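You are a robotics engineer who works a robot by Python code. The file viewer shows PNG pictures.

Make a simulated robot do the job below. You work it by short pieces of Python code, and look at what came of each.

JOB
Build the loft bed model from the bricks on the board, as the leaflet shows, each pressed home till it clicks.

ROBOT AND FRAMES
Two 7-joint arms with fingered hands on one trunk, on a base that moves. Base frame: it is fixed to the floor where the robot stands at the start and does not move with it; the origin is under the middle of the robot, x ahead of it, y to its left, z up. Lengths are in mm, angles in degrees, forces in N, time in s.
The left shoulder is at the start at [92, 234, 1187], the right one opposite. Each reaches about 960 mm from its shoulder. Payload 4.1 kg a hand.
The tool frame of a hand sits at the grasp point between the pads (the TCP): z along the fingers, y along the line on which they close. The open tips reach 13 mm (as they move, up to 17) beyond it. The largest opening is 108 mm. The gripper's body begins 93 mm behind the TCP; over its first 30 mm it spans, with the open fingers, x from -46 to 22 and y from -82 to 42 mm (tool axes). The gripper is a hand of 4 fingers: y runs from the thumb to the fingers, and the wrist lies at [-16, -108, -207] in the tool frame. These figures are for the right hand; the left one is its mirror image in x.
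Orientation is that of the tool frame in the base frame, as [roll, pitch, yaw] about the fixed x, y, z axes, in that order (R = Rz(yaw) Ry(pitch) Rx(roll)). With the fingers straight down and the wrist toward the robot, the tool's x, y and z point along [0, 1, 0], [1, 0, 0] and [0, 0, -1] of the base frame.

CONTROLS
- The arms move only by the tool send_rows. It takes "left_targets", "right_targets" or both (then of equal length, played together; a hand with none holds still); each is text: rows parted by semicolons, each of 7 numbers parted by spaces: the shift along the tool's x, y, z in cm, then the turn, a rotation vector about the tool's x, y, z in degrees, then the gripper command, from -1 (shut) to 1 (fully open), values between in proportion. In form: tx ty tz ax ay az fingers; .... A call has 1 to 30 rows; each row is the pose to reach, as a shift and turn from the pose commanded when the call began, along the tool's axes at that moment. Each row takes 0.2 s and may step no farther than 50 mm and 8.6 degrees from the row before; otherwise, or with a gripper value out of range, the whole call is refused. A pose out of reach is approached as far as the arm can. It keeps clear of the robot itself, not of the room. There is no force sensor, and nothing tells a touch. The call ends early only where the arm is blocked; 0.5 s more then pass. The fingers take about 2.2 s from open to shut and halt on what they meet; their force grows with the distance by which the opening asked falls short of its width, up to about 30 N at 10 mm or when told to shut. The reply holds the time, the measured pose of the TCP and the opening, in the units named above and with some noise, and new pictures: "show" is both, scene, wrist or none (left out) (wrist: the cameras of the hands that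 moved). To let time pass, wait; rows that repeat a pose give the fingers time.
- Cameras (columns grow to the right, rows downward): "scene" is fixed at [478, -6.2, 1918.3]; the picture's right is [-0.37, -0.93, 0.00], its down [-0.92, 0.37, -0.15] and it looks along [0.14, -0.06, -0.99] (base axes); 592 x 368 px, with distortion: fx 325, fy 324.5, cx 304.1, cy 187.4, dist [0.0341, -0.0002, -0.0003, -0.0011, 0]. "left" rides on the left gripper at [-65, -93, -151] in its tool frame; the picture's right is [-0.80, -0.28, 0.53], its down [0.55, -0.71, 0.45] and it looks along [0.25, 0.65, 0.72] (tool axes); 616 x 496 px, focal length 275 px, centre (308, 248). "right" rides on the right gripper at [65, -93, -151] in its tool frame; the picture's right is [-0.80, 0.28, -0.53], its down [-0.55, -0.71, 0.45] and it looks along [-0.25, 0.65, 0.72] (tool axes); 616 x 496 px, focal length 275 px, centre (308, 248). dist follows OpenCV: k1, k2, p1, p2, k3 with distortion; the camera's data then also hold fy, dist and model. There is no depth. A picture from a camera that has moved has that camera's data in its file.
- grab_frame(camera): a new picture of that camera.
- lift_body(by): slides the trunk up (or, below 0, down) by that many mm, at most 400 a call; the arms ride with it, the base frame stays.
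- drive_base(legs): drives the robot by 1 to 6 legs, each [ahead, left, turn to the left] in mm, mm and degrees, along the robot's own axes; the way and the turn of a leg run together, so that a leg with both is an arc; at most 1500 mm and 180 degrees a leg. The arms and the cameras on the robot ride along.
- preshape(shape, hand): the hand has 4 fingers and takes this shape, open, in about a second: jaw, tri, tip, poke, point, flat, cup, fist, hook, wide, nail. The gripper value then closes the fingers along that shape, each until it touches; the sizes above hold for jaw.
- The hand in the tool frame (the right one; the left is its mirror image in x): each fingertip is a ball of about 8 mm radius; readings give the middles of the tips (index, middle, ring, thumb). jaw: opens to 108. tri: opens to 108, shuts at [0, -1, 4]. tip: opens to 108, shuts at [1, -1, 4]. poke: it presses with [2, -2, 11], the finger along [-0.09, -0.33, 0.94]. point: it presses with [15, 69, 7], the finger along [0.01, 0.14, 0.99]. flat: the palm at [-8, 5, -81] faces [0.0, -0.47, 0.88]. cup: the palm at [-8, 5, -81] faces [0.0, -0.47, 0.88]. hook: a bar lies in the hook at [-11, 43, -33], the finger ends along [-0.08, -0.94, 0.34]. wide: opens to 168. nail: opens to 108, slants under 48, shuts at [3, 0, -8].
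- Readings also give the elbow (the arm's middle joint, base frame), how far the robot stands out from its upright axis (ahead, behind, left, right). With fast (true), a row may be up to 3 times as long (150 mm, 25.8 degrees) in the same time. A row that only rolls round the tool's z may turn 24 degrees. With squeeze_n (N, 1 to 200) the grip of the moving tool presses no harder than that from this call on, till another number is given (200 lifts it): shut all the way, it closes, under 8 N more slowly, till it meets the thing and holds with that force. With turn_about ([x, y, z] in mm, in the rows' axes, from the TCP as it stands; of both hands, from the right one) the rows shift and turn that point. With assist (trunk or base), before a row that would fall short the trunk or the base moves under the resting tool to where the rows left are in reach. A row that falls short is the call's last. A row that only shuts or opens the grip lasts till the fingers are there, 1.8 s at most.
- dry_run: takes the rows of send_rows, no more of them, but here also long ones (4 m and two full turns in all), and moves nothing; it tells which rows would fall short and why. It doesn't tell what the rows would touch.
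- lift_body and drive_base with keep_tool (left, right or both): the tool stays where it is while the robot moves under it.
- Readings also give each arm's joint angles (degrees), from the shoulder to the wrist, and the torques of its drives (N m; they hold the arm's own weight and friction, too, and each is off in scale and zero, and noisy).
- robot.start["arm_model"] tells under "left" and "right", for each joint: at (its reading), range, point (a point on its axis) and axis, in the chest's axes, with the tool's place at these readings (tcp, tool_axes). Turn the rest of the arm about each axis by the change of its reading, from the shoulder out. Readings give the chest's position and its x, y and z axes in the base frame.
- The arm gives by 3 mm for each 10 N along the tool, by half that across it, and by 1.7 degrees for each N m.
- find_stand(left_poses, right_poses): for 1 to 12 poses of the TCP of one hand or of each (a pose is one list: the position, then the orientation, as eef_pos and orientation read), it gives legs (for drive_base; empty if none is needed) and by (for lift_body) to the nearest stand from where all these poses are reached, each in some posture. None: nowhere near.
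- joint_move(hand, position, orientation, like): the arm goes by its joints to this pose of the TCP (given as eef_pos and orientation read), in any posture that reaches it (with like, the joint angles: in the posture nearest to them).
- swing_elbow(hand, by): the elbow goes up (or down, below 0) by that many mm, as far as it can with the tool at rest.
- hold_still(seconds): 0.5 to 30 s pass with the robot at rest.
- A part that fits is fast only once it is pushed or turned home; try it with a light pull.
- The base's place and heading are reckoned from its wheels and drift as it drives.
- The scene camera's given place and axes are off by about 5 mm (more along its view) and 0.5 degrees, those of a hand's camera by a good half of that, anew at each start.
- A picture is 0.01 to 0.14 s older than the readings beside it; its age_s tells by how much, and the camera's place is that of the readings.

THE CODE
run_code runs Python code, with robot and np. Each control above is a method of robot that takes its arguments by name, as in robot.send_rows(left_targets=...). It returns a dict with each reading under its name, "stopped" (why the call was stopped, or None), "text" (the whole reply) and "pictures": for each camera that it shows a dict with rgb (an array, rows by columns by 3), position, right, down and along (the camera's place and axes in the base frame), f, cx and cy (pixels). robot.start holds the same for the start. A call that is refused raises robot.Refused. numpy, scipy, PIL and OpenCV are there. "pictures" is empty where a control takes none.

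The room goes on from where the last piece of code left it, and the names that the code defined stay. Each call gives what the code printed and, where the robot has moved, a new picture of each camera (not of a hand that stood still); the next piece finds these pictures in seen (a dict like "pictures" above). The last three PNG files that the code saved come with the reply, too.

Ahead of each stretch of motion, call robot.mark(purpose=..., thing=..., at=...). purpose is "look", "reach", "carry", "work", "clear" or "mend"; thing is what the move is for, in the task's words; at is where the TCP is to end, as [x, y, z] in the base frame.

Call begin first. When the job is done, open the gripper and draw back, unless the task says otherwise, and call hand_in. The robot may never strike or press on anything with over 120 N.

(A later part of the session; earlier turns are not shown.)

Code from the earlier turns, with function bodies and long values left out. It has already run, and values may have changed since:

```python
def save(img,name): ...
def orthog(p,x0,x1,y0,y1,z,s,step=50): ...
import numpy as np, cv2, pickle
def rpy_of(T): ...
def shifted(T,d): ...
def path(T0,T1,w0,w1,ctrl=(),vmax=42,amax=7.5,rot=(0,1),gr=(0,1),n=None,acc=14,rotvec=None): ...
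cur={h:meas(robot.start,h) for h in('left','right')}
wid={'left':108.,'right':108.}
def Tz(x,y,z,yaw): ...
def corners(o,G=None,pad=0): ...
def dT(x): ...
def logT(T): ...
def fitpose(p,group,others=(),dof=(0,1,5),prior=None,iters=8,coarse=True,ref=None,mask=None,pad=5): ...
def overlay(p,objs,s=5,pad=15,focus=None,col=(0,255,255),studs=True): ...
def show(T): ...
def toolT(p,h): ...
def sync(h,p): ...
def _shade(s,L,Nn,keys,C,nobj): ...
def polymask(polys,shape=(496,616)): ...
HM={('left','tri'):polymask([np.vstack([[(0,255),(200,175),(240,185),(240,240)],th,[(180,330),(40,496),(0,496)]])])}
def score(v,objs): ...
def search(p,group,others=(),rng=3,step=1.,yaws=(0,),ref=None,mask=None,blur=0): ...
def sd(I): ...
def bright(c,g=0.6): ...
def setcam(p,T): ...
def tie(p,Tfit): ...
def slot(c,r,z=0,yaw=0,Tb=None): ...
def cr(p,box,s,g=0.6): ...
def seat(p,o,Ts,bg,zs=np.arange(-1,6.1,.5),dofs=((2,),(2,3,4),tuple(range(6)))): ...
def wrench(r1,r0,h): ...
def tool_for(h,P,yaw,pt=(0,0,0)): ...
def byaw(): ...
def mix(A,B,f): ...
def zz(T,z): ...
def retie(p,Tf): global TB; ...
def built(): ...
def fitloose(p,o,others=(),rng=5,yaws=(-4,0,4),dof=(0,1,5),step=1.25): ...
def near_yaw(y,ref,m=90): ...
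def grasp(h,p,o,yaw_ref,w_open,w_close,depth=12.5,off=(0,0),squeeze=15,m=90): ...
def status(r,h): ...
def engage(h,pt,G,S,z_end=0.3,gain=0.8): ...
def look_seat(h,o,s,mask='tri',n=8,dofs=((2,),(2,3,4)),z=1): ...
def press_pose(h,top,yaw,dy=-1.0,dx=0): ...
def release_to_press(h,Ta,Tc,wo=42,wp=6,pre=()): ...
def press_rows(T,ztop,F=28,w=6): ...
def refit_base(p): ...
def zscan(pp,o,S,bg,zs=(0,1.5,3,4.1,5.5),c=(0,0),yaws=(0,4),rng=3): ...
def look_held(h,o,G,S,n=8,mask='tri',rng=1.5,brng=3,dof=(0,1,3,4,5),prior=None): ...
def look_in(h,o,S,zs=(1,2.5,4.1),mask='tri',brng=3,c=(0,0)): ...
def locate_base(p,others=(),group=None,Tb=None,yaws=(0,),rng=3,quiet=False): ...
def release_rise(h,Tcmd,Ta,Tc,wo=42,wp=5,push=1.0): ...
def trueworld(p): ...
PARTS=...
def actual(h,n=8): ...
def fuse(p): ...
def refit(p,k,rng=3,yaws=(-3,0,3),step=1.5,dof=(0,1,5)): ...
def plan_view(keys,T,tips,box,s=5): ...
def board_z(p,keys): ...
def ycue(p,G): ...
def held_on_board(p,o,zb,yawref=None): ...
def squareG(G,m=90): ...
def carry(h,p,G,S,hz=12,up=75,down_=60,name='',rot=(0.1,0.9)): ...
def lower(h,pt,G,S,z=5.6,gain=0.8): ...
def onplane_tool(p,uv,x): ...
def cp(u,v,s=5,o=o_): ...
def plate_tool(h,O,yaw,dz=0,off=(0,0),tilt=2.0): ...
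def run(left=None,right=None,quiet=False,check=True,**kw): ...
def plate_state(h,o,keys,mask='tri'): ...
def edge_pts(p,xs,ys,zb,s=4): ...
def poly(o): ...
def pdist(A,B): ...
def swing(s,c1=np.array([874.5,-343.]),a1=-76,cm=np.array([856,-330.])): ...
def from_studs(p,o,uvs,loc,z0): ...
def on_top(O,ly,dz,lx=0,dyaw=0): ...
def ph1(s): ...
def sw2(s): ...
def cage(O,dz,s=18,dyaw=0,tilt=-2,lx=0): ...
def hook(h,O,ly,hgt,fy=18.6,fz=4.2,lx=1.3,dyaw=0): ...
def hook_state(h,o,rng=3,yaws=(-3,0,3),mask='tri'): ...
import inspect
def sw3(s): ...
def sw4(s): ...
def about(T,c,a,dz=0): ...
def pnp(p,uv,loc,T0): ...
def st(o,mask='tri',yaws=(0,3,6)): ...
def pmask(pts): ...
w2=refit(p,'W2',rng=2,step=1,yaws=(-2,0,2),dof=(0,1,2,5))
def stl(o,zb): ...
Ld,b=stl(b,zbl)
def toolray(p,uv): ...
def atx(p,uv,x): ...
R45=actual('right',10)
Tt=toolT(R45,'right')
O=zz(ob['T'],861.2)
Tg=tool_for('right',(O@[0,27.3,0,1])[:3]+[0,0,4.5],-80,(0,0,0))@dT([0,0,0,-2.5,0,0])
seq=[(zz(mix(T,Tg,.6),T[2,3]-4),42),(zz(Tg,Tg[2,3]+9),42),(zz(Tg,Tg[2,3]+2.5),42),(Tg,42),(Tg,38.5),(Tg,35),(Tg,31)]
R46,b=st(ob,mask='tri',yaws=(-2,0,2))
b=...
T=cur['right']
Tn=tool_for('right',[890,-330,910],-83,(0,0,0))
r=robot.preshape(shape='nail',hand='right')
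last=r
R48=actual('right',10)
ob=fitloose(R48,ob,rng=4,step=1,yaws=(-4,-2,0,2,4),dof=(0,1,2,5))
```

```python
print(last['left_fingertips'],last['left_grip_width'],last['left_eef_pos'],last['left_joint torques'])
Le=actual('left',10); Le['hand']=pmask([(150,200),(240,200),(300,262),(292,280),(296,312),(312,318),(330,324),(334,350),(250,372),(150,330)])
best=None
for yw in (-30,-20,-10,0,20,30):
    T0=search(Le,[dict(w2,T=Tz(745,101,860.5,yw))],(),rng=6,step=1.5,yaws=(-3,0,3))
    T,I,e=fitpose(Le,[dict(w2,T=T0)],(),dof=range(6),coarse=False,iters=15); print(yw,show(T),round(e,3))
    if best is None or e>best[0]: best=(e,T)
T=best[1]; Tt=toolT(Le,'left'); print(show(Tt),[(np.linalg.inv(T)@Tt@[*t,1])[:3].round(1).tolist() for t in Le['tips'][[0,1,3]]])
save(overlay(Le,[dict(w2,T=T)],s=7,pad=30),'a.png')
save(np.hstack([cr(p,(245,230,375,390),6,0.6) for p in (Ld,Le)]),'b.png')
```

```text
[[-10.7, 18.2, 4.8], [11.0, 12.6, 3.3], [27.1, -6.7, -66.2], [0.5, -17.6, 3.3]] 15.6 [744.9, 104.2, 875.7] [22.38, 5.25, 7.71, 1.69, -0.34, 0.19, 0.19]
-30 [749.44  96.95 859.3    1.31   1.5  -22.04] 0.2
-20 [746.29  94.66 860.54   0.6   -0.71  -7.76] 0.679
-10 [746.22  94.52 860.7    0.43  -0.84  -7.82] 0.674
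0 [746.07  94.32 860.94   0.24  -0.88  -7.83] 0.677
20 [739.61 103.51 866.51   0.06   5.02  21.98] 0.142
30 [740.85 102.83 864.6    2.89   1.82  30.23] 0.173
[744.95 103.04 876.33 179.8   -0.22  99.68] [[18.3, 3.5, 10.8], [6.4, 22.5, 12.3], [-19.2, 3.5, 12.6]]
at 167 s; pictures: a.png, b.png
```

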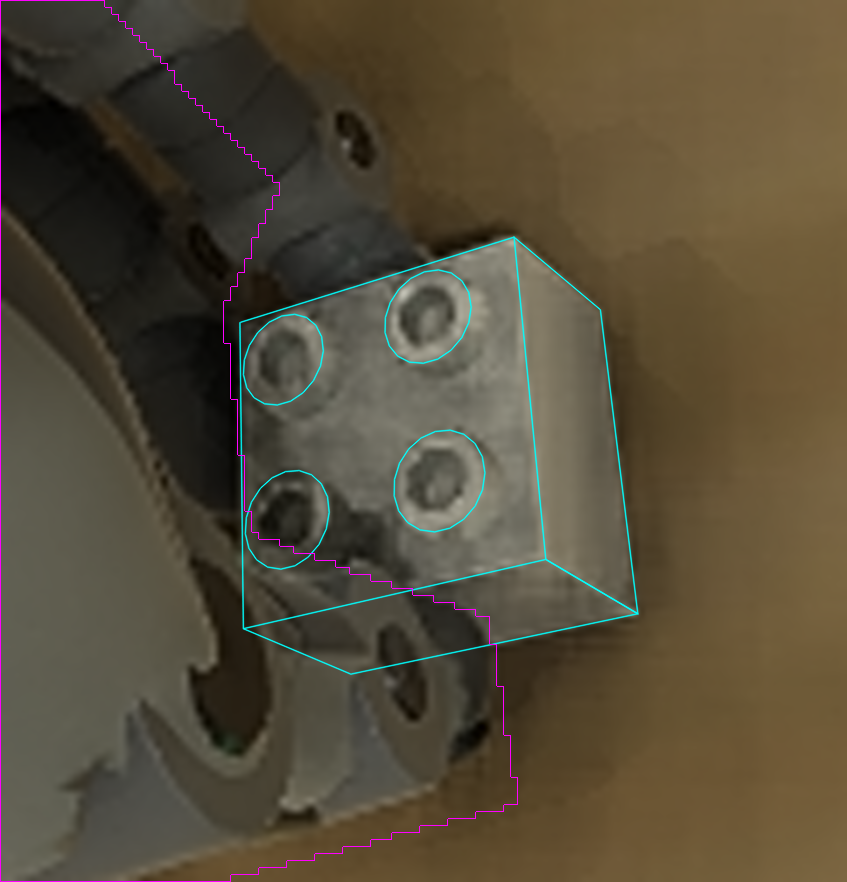

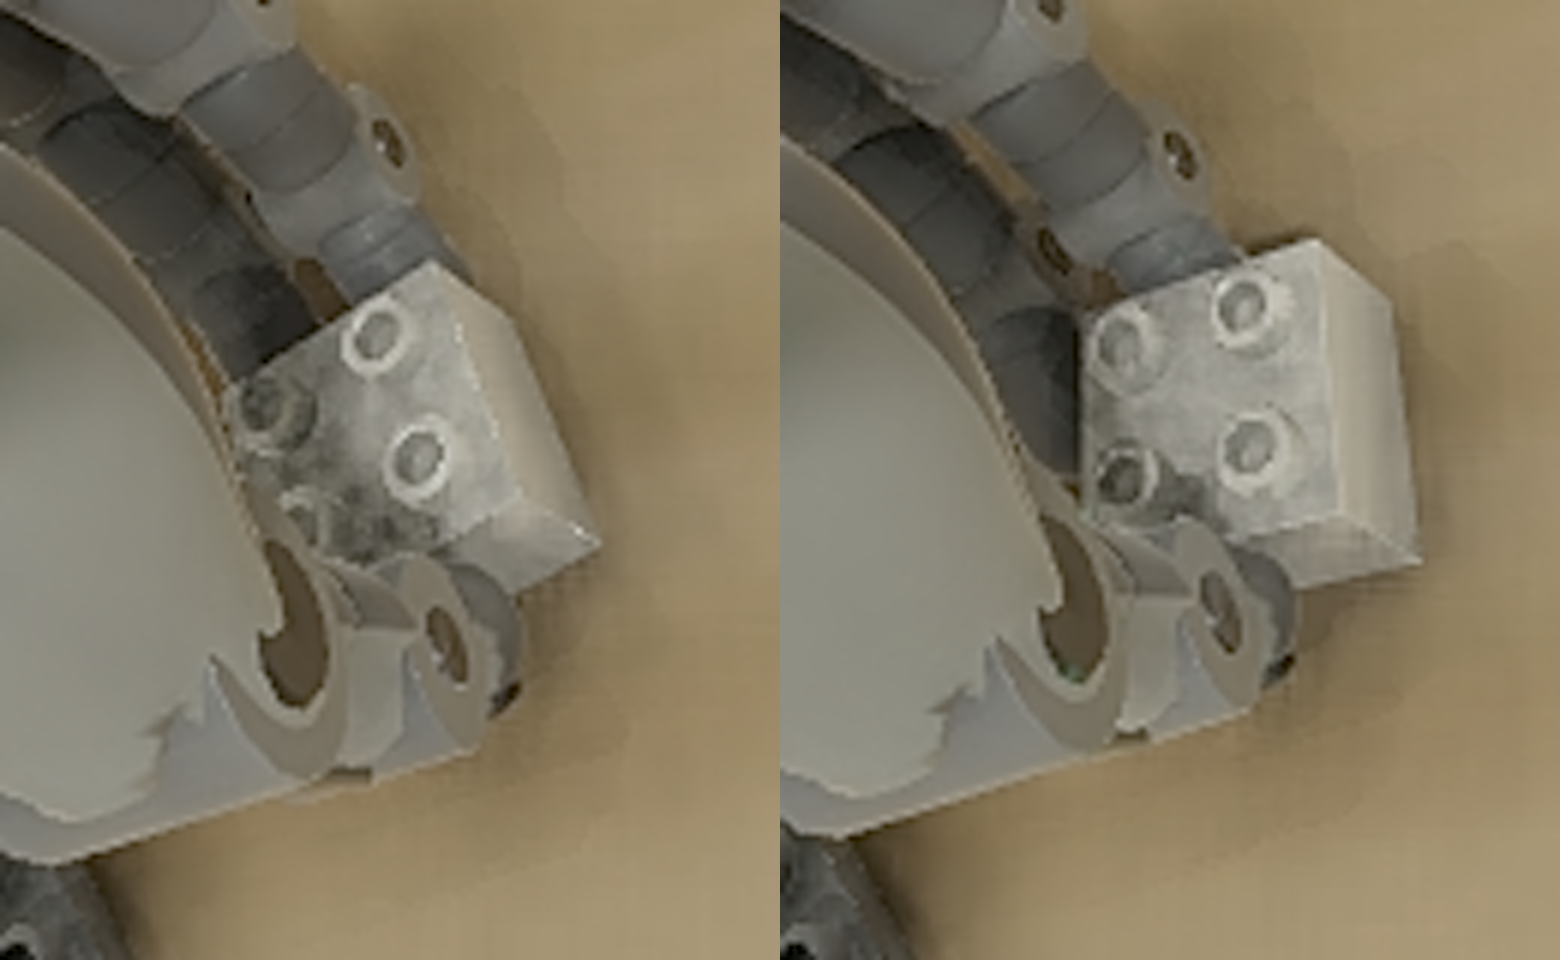

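```python
PARTS['W2']=dict(w2,T=Tz(746.2,94.5,861,-7.8))
sync('right',R48); O=zz(ob['T'],861.4)
Tg=tool_for('right',(O@[0,26.5,0,1])[:3]+[0,0,-1.0],-82,(0,0,0)); print(show(Tg))
robot.mark(purpose='mend',thing='orange plate',at=list(Tg[:3,3]))
T=cur['right']; zs=[909,907,904,901,898,895,892,887,880,875]; ws=[96,86,76,66,56,46,41,41,41,41]
seq=[(zz(mix(T,Tg,min(1,(i+1)/6)),z),w) for i,(z,w) in enumerate(zip(zs,ws))]
TL=cur['left']; TL1=tool_for('left',[746.2,94.5,908],-7.8,(0,0,0))
sl=[(shifted(TL,[0,0,2]),26),(shifted(TL,[0,0,3]),36),(shifted(TL,[0,0,4]),46),(shifted(TL,[0,0,7]),52)]+path(shifted(TL,[0,0,7]),TL1,52,44,ctrl=[TL[:3,3]+[0,0,28]],n=6,rot=(0.3,1),gr=(0.5,1))
r=run(right=seq,left=sl,squeeze_n=5)
R49=actual('right',10); R49['hand']=HM['right','nail']
b=fitloose(R49,ob,rng=2,step=1,yaws=(-2,0,2),dof=(0,1,2,5)); zb=board_z(R49,['W6','RA']); Tt=toolT(R49,'right')
print(show(Tt),[(np.linalg.inv(b['T'])@Tt@[*t,1])[:3].round(1).tolist() for t in R49['tips'][[0,3]]])
save(overlay(R49,[b],s=6,pad=40),'a.png')
save(cr(R49,(235,230,365,400),7,0.5),'b.png')
```

```text
[ 895.36 -326.74  860.4   180.      0.      8.  ]
left t 170.0 [744.7, 93.8, 907.3] [-179.8, -0.4, 81.8] m-cmd [-1.5 -0.7 -0.7] [ 0.4  0.1 -0.4] m-raw [-2.5 -0.2  2.1] chest z 1167.2 w 44.4 tips [[-9.4, 29.7, 3.0], [9.4, 30.1, 3.9], [1.7, -29.9, 3.3]] 
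right t 170.0 [895.1, -326.3, 872.8] [-179.8, 0.1, 8.0] m-cmd [-0.3  0.4 -2.2] [ 0.2  0.1 -0. ] m-raw [-1.5  0.5 -0.5] chest z 1167.2 w 41.8 tips [[0.2, 28.4, -7.5], [-9.9, -4.2, -50.5], [-1.3, -28.7, -8.8]] 
  loose [ 869.76 -332.8   861.13    0.      0.    -77.19] 0.67 [0.17 0.09 0.25 0.15]
board z 861.13 0.81
[ 894.75 -326.78  873.82 -179.74    0.16    8.02] [[28.0, 23.6, 20.1], [-29.0, 26.8, 21.6]]
at 170 s; pictures: scene, right, left, a.png, b.png
```

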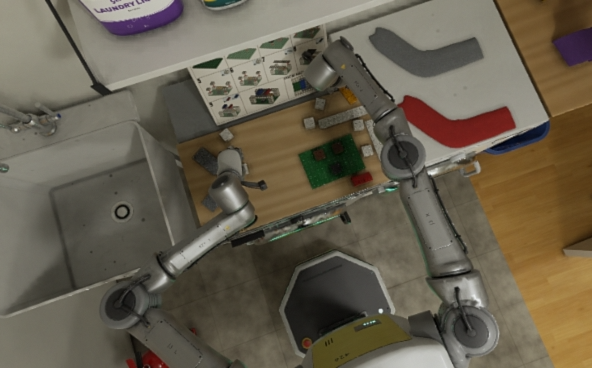

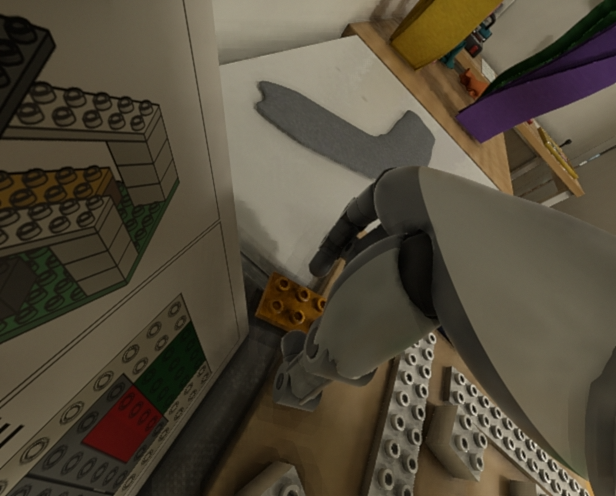

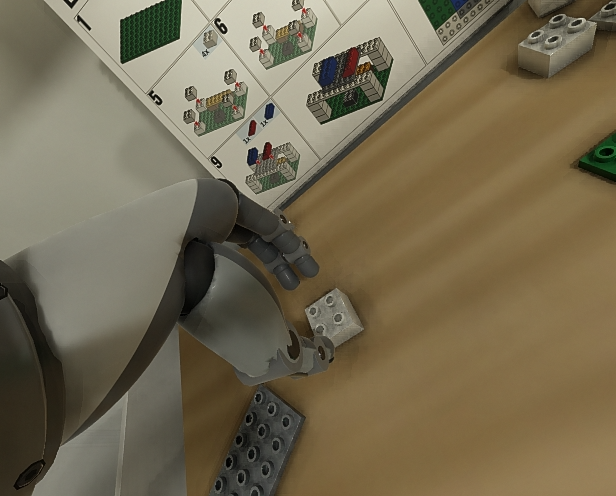

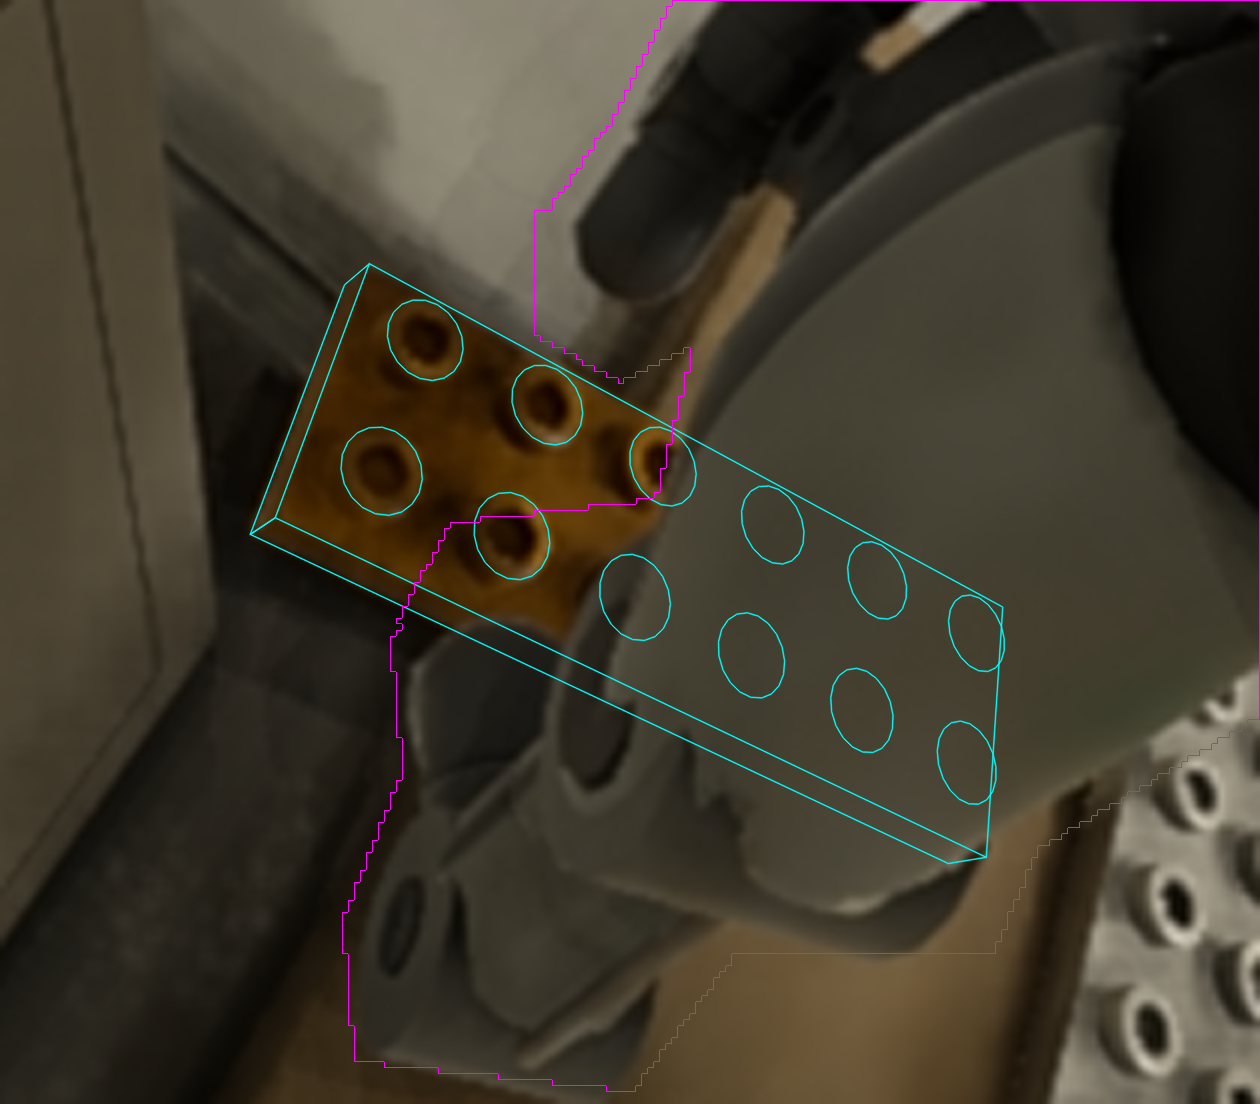

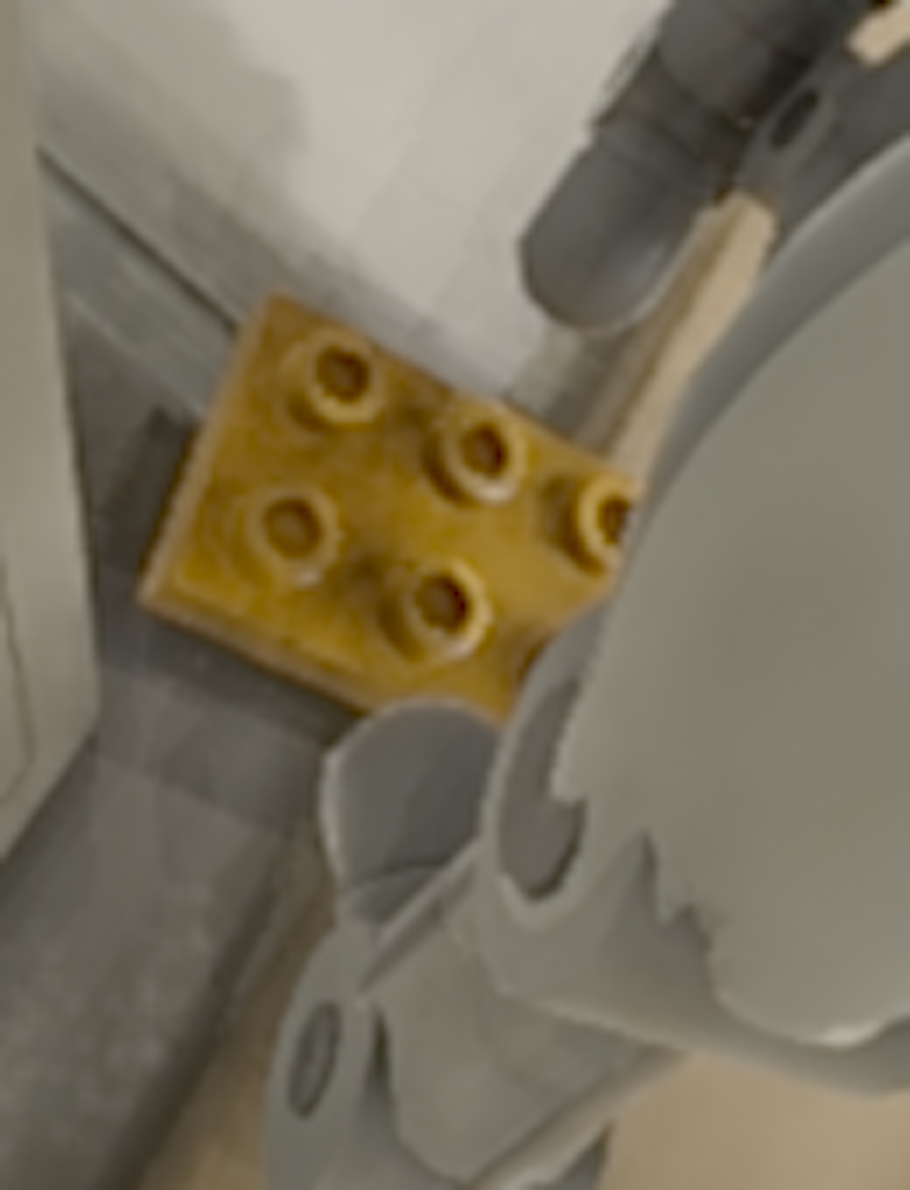

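```python
sync('right',R49); O=zz(b['T'],861.15)
Tg=tool_for('right',(O@[0,26.5,0,1])[:3]+[0,0,-1.2],-81,(0,0,0)); print(show(Tg))
robot.mark(purpose='mend',thing='orange plate',at=list(Tg[:3,3]))
T=cur['right']
r=run(right=[(zz(mix(T,Tg,.7),T[2,3]-4),41),(zz(Tg,Tg[2,3]+3),41),(Tg,41),(Tg,37.5),(Tg,34)],squeeze_n=5)
def stn(o,yaws=(0,)):
    p=actual('right',10); p['hand']=HM['right','nail']
    b=fitloose(p,o,rng=2,step=1,yaws=yaws,dof=(0,1,2,5)); b=fitloose(p,b,rng=0,yaws=(0,),dof=range(6)); zb=board_z(p,['W6','RA']); Tt=toolT(p,'right')
    print(show(Tt),[(np.linalg.inv(b['T'])@Tt@[*t,1])[:3].round(1).tolist() for t in p['tips'][[0,3]]],last['right_joint torques'],last['right_joint angles'][3])
    save(overlay(p,[b],s=6,pad=40),'a.png'); save(cr(p,(235,230,365,400),7,0.5),'b.png'); return p,b
R50,b=stn(b,yaws=(-4,-2,0,2))
```

```text
[ 895.6  -326.92  859.95  180.      0.      9.  ]
right t 172.0 [894.8, -325.4, 860.6] [179.8, -0.3, 8.9] m-cmd [-0.8  1.5  0.7] [-0.2 -0.3 -0.1] m-raw [-2.6  1.6  1.2] chest z 1167.2 w 34.5 tips [[1.0, 24.6, -8.7], [-9.9, -4.2, -50.5], [-1.7, -24.8, -9.4]] 
  loose [ 869.16 -332.47  861.63    0.      0.    -77.18] 0.76 [0.12 0.08 0.2  0.1 ]
  loose [ 869.26 -332.28  861.75    0.27    0.35  -77.1 ] 0.76 [0.13 0.09 0.2  0.18 0.26 0.11]
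board z 861.27 0.82
[ 895.46 -326.49  860.88  179.8    -0.31    8.87] [[24.7, 26.1, 8.0], [-24.7, 26.9, 8.2]] [29.1, 9.15, 5.34, -0.74, 0.08, 0.06, 0.13] 19.9
at 172 s; pictures: scene, right, a.png, b.png
```

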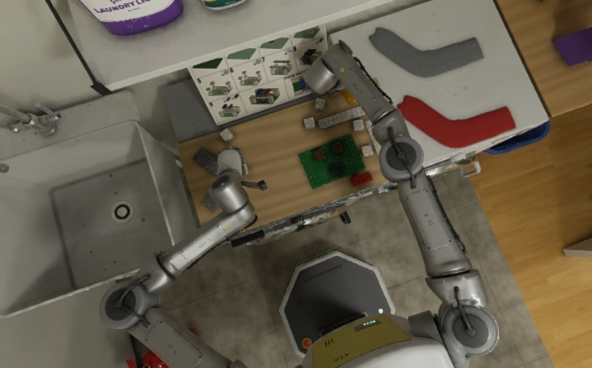

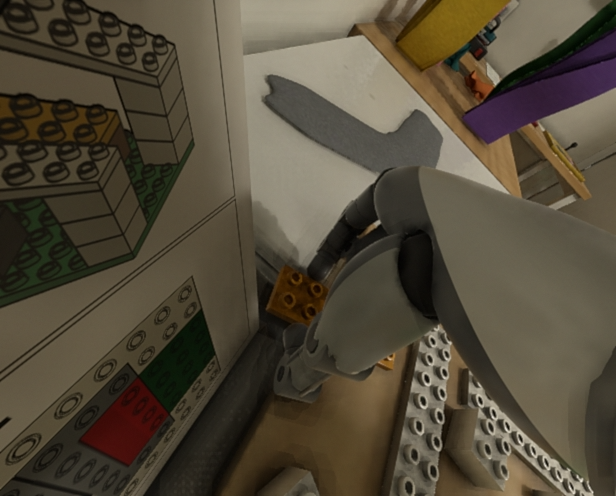

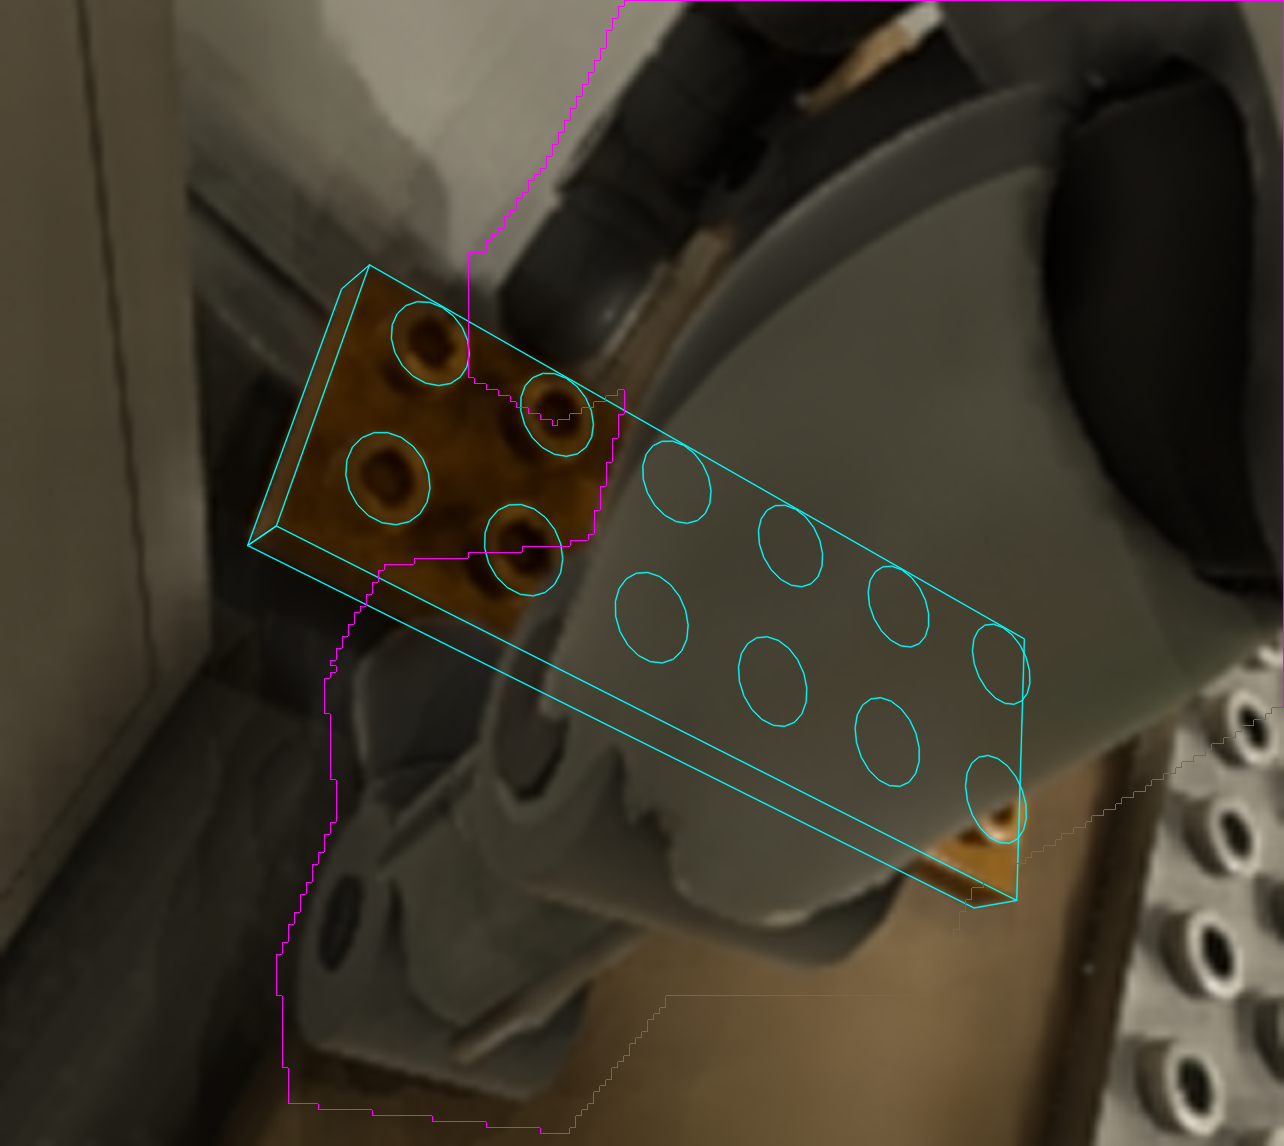

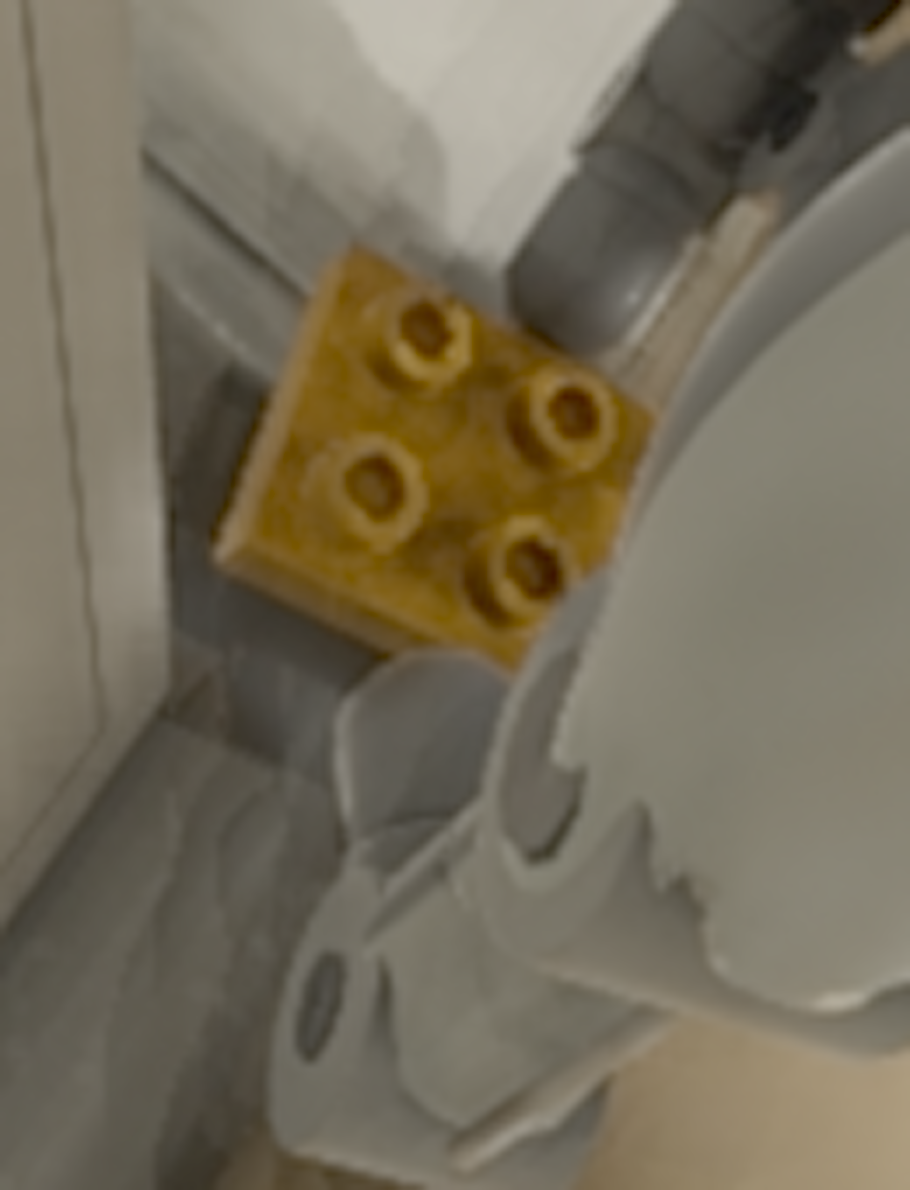

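```python
T=shifted(cur['right'],[0,0,-2.6])
r=run(right=[(shifted(T,[0,0,0.6]),34),(T,34),(T,30.5)],squeeze_n=5)
R51,b=stn(b,yaws=(-4,-2,0,2))
```

```text
right t 173.1 [895.3, -326.9, 858.4] [179.8, -0.3, 8.9] m-cmd [-0.3  0.   1.1] [-0.2 -0.3 -0.1] m-raw [-2.1  0.1  1.6] chest z 1167.2 w 30.9 tips [[1.1, 22.9, -8.1], [-9.9, -4.2, -50.5], [-0.6, -23.1, -8.6]] 
  loose [ 872.7  -331.5   864.63    0.29    0.33  -73.17] 0.26 [0.33 0.22 0.54 0.37]
  loose [ 872.47 -331.59  866.96   -2.97   -0.84  -73.32] 0.26 [0.42 0.24 0.62 0.56 0.75 0.42]
board z 861.05 0.83
[ 895.43 -326.21  858.5   179.85   -0.31    8.86] [[24.2, 21.5, 0.5], [-21.6, 26.0, 1.7]] [28.39, 8.66, 5.23, -0.65, 0.04, 0.13, 0.16] 19.7
at 173 s; pictures: scene, right, a.png, b.png
```

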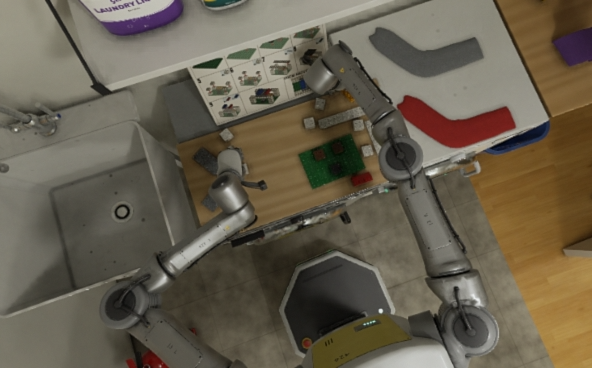

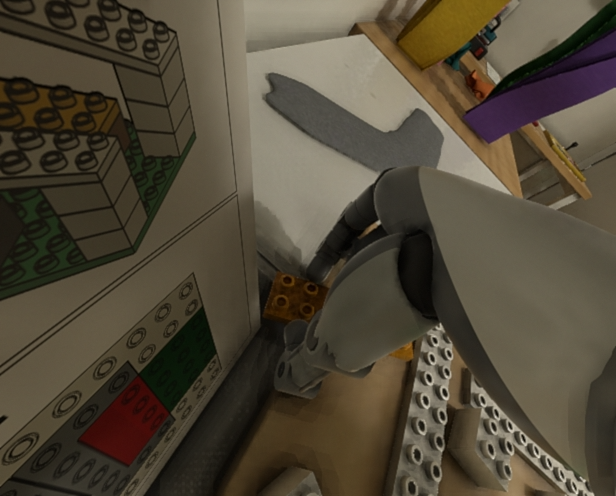

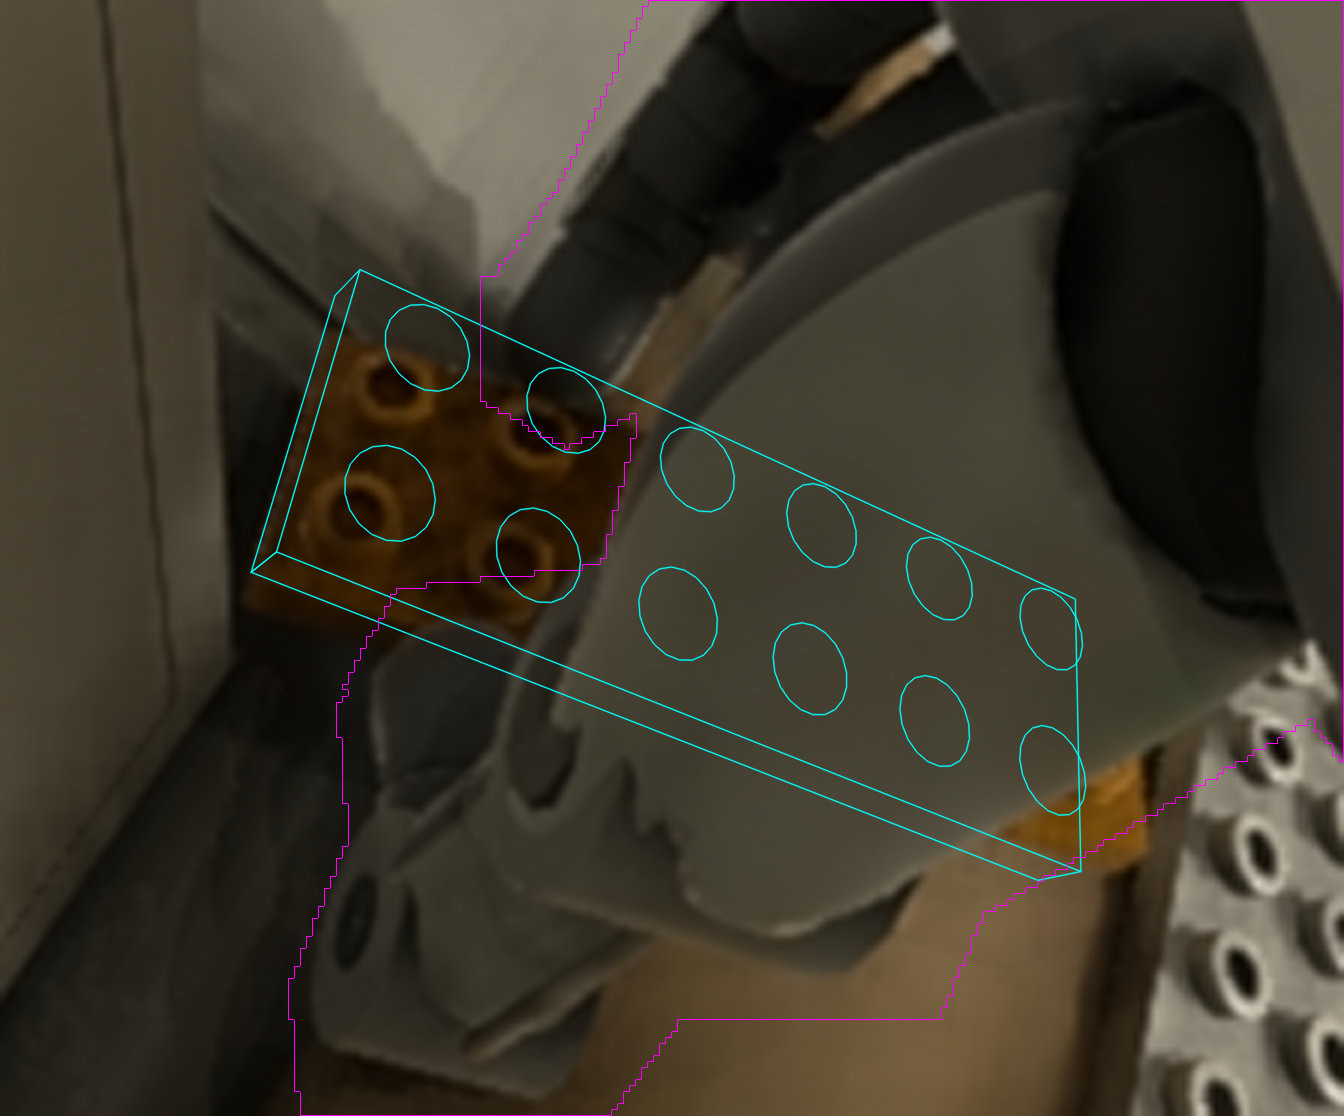

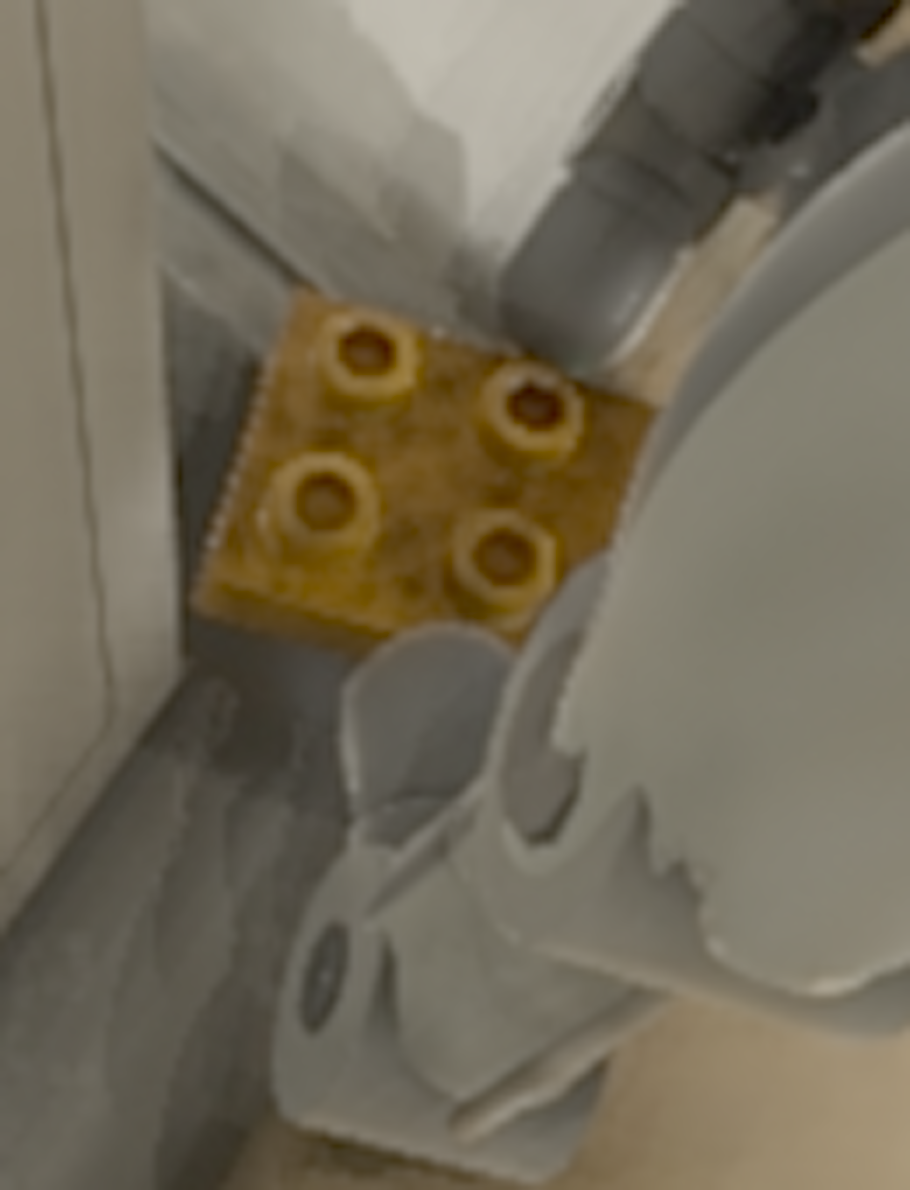

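```python
R51['hand']=pmask([(303,262),(303,280),(322,286),(330,288),(324,310),(310,322),(298,317),(282,325),(270,400),(330,400),(370,372),(385,352),(412,338),(616,300),(616,150),(300,150)])
def tiltfit(p,c,yaw,tilts=(-12,-16,-20)):
    out=[]
    for tilt in tilts:
        for zc in (863,866):
            T0=Tz(c[0],c[1],zc,yaw)@dT([0,0,0,tilt,0,0])
            T0=search(p,[dict(ob,T=T0)],(),rng=4,step=1,yaws=(-3,0,3))
            T,I,e=fitpose(p,[dict(ob,T=T0)],(),dof=range(6),coarse=False,iters=15)
            print(tilt,zc,show(T),round(e,3),sd(I)); out.append((e,T))
    return max(out,key=lambda t:t[0])[1]
T=tiltfit(R51,(870,-332),-77); Tt=toolT(R51,'right')
print([(np.linalg.inv(T)@Tt@[*t,1])[:3].round(1).tolist() for t in R51['tips'][[0,3]]])
print(corners(dict(ob,T=T))[::2,:3].round(1))
for sx in (-15.7,15.7):
    a=(T@[sx,0,0,1])[:3]; d=T[:3,1]; s=(881.2+(a[1]+336)*0.06-a[0])/(d[0]-0.06*d[1]); print('edge crossing s',round(s,1),(a+s*d).round(1))
save(overlay(R51,[dict(ob,T=T)],s=6,pad=40),'a.png')
```

```text
-12 863 [ 869.71 -332.36  864.74  -16.51    5.83  -76.6 ] 0.61 [0.1  0.06 0.13 0.14 0.3  0.11]
-12 866 [ 870.01 -331.55  865.41  -15.62    7.    -76.48] 0.575 [0.13 0.08 0.18 0.18 0.31 0.13]
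-16 863 [ 869.91 -331.86  865.15  -15.98    6.49  -76.55] 0.607 [0.13 0.07 0.18 0.17 0.29 0.13]
-16 866 [ 869.81 -332.18  864.93  -16.24    6.11  -76.5 ] 0.596 [0.12 0.07 0.18 0.16 0.31 0.12]
-20 863 [ 869.84 -332.05  865.    -16.2     6.21  -76.56] 0.589 [0.14 0.06 0.19 0.19 0.32 0.14]
-20 866 [ 869.89 -331.96  865.14  -16.04    6.18  -76.45] 0.549 [0.16 0.06 0.21 0.2  0.35 0.15]
[[22.6, 23.4, 11.4], [-23.2, 26.5, 7.8]]
[[ 821.6 -328.9  879.9]
 [ 910.5 -304.9  852.8]
 [ 829.  -359.9  876.7]
 [ 917.8 -335.8  849.5]]
edge crossing s 17.8 [ 882.6 -312.7  861.3]
edge crossing s 7.9 [ 880.6 -345.6  860.9]
at 173 s; pictures: a.png
```

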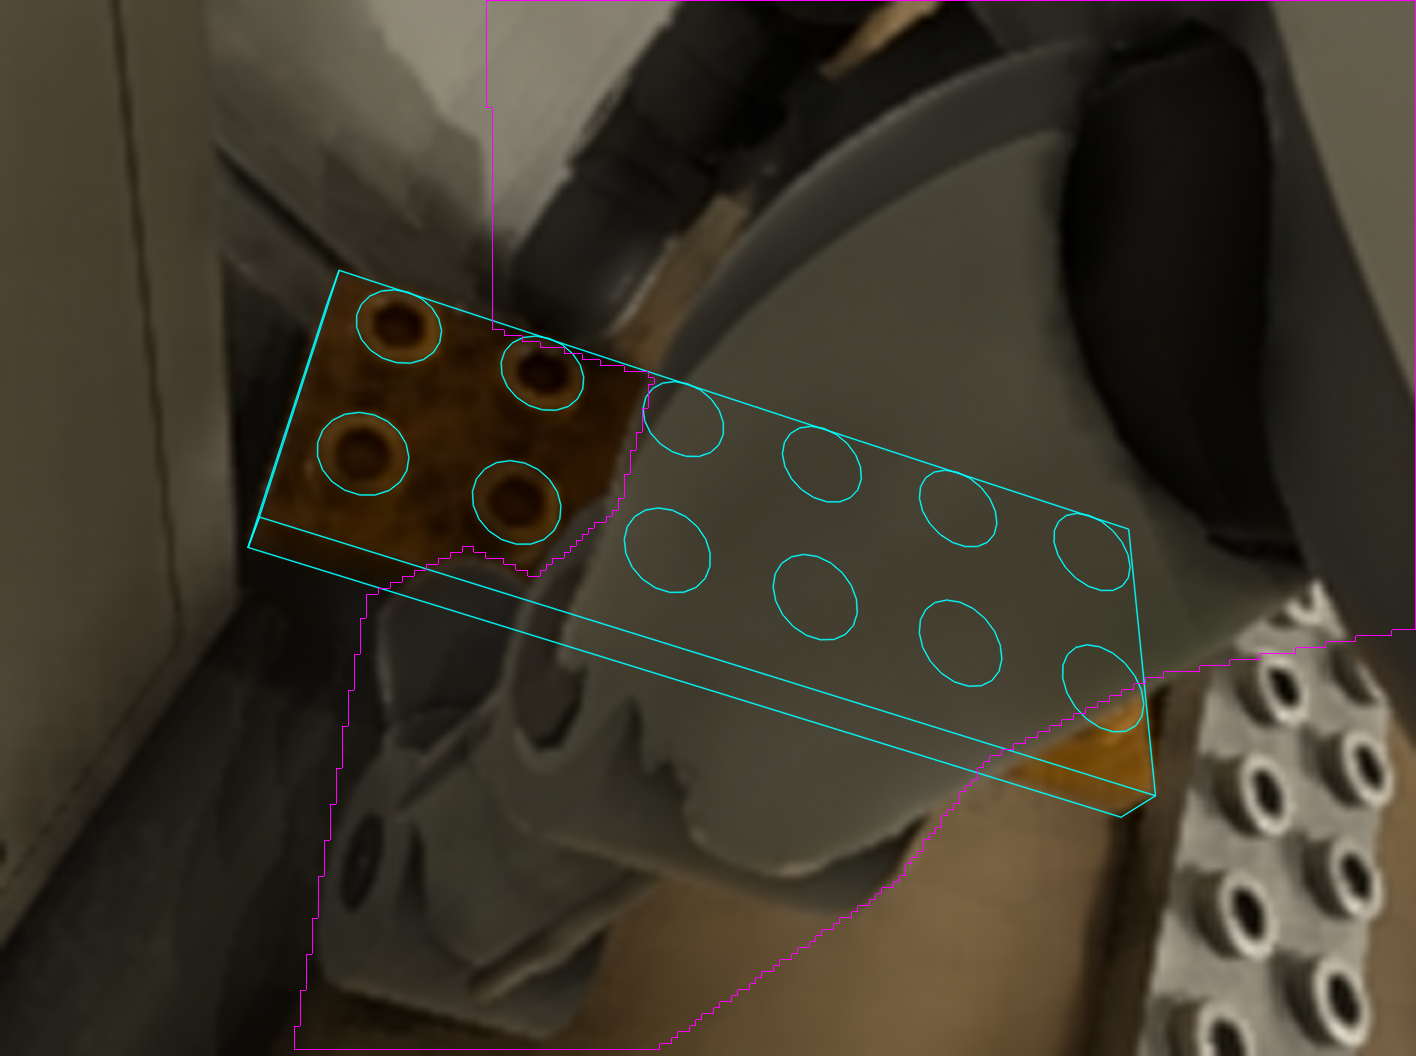

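```python
T=cur['right']
r=run(right=[(T,35),(T,39)],squeeze_n=5)
R52,b=stn(dict(ob,T=Tz(869.5,-332.3,861.5,-77)),yaws=(-4,-2,0,2,4))
```

```text
right t 174.1 [895.6, -326.8, 857.9] [179.8, -0.3, 8.8] m-cmd [0.  0.1 0.6] [-0.2 -0.3 -0.2] m-raw [-1.8  0.2  1.1] chest z 1167.2 w 38.4 tips [[1.1, 27.3, -7.4], [-9.9, -4.2, -50.5], [-0.5, -27.5, -8.4]] 
  loose [ 869.54 -332.2   861.97    0.      0.    -75.23] 0.74 [0.13 0.1  0.22 0.12]
  loose [ 869.81 -331.87  862.17    0.67    0.39  -74.97] 0.74 [0.14 0.1  0.23 0.2  0.26 0.12]
board z 861.04 0.81
[ 895.74 -326.11  858.04  179.86   -0.32    8.79] [[28.4, 24.7, 3.2], [-26.3, 29.0, 3.7]] [28.72, 8.92, 5.05, -1.01, 0.03, 0.58, 0.01] 19.6
at 174 s; pictures: scene, right, a.png, b.png
```

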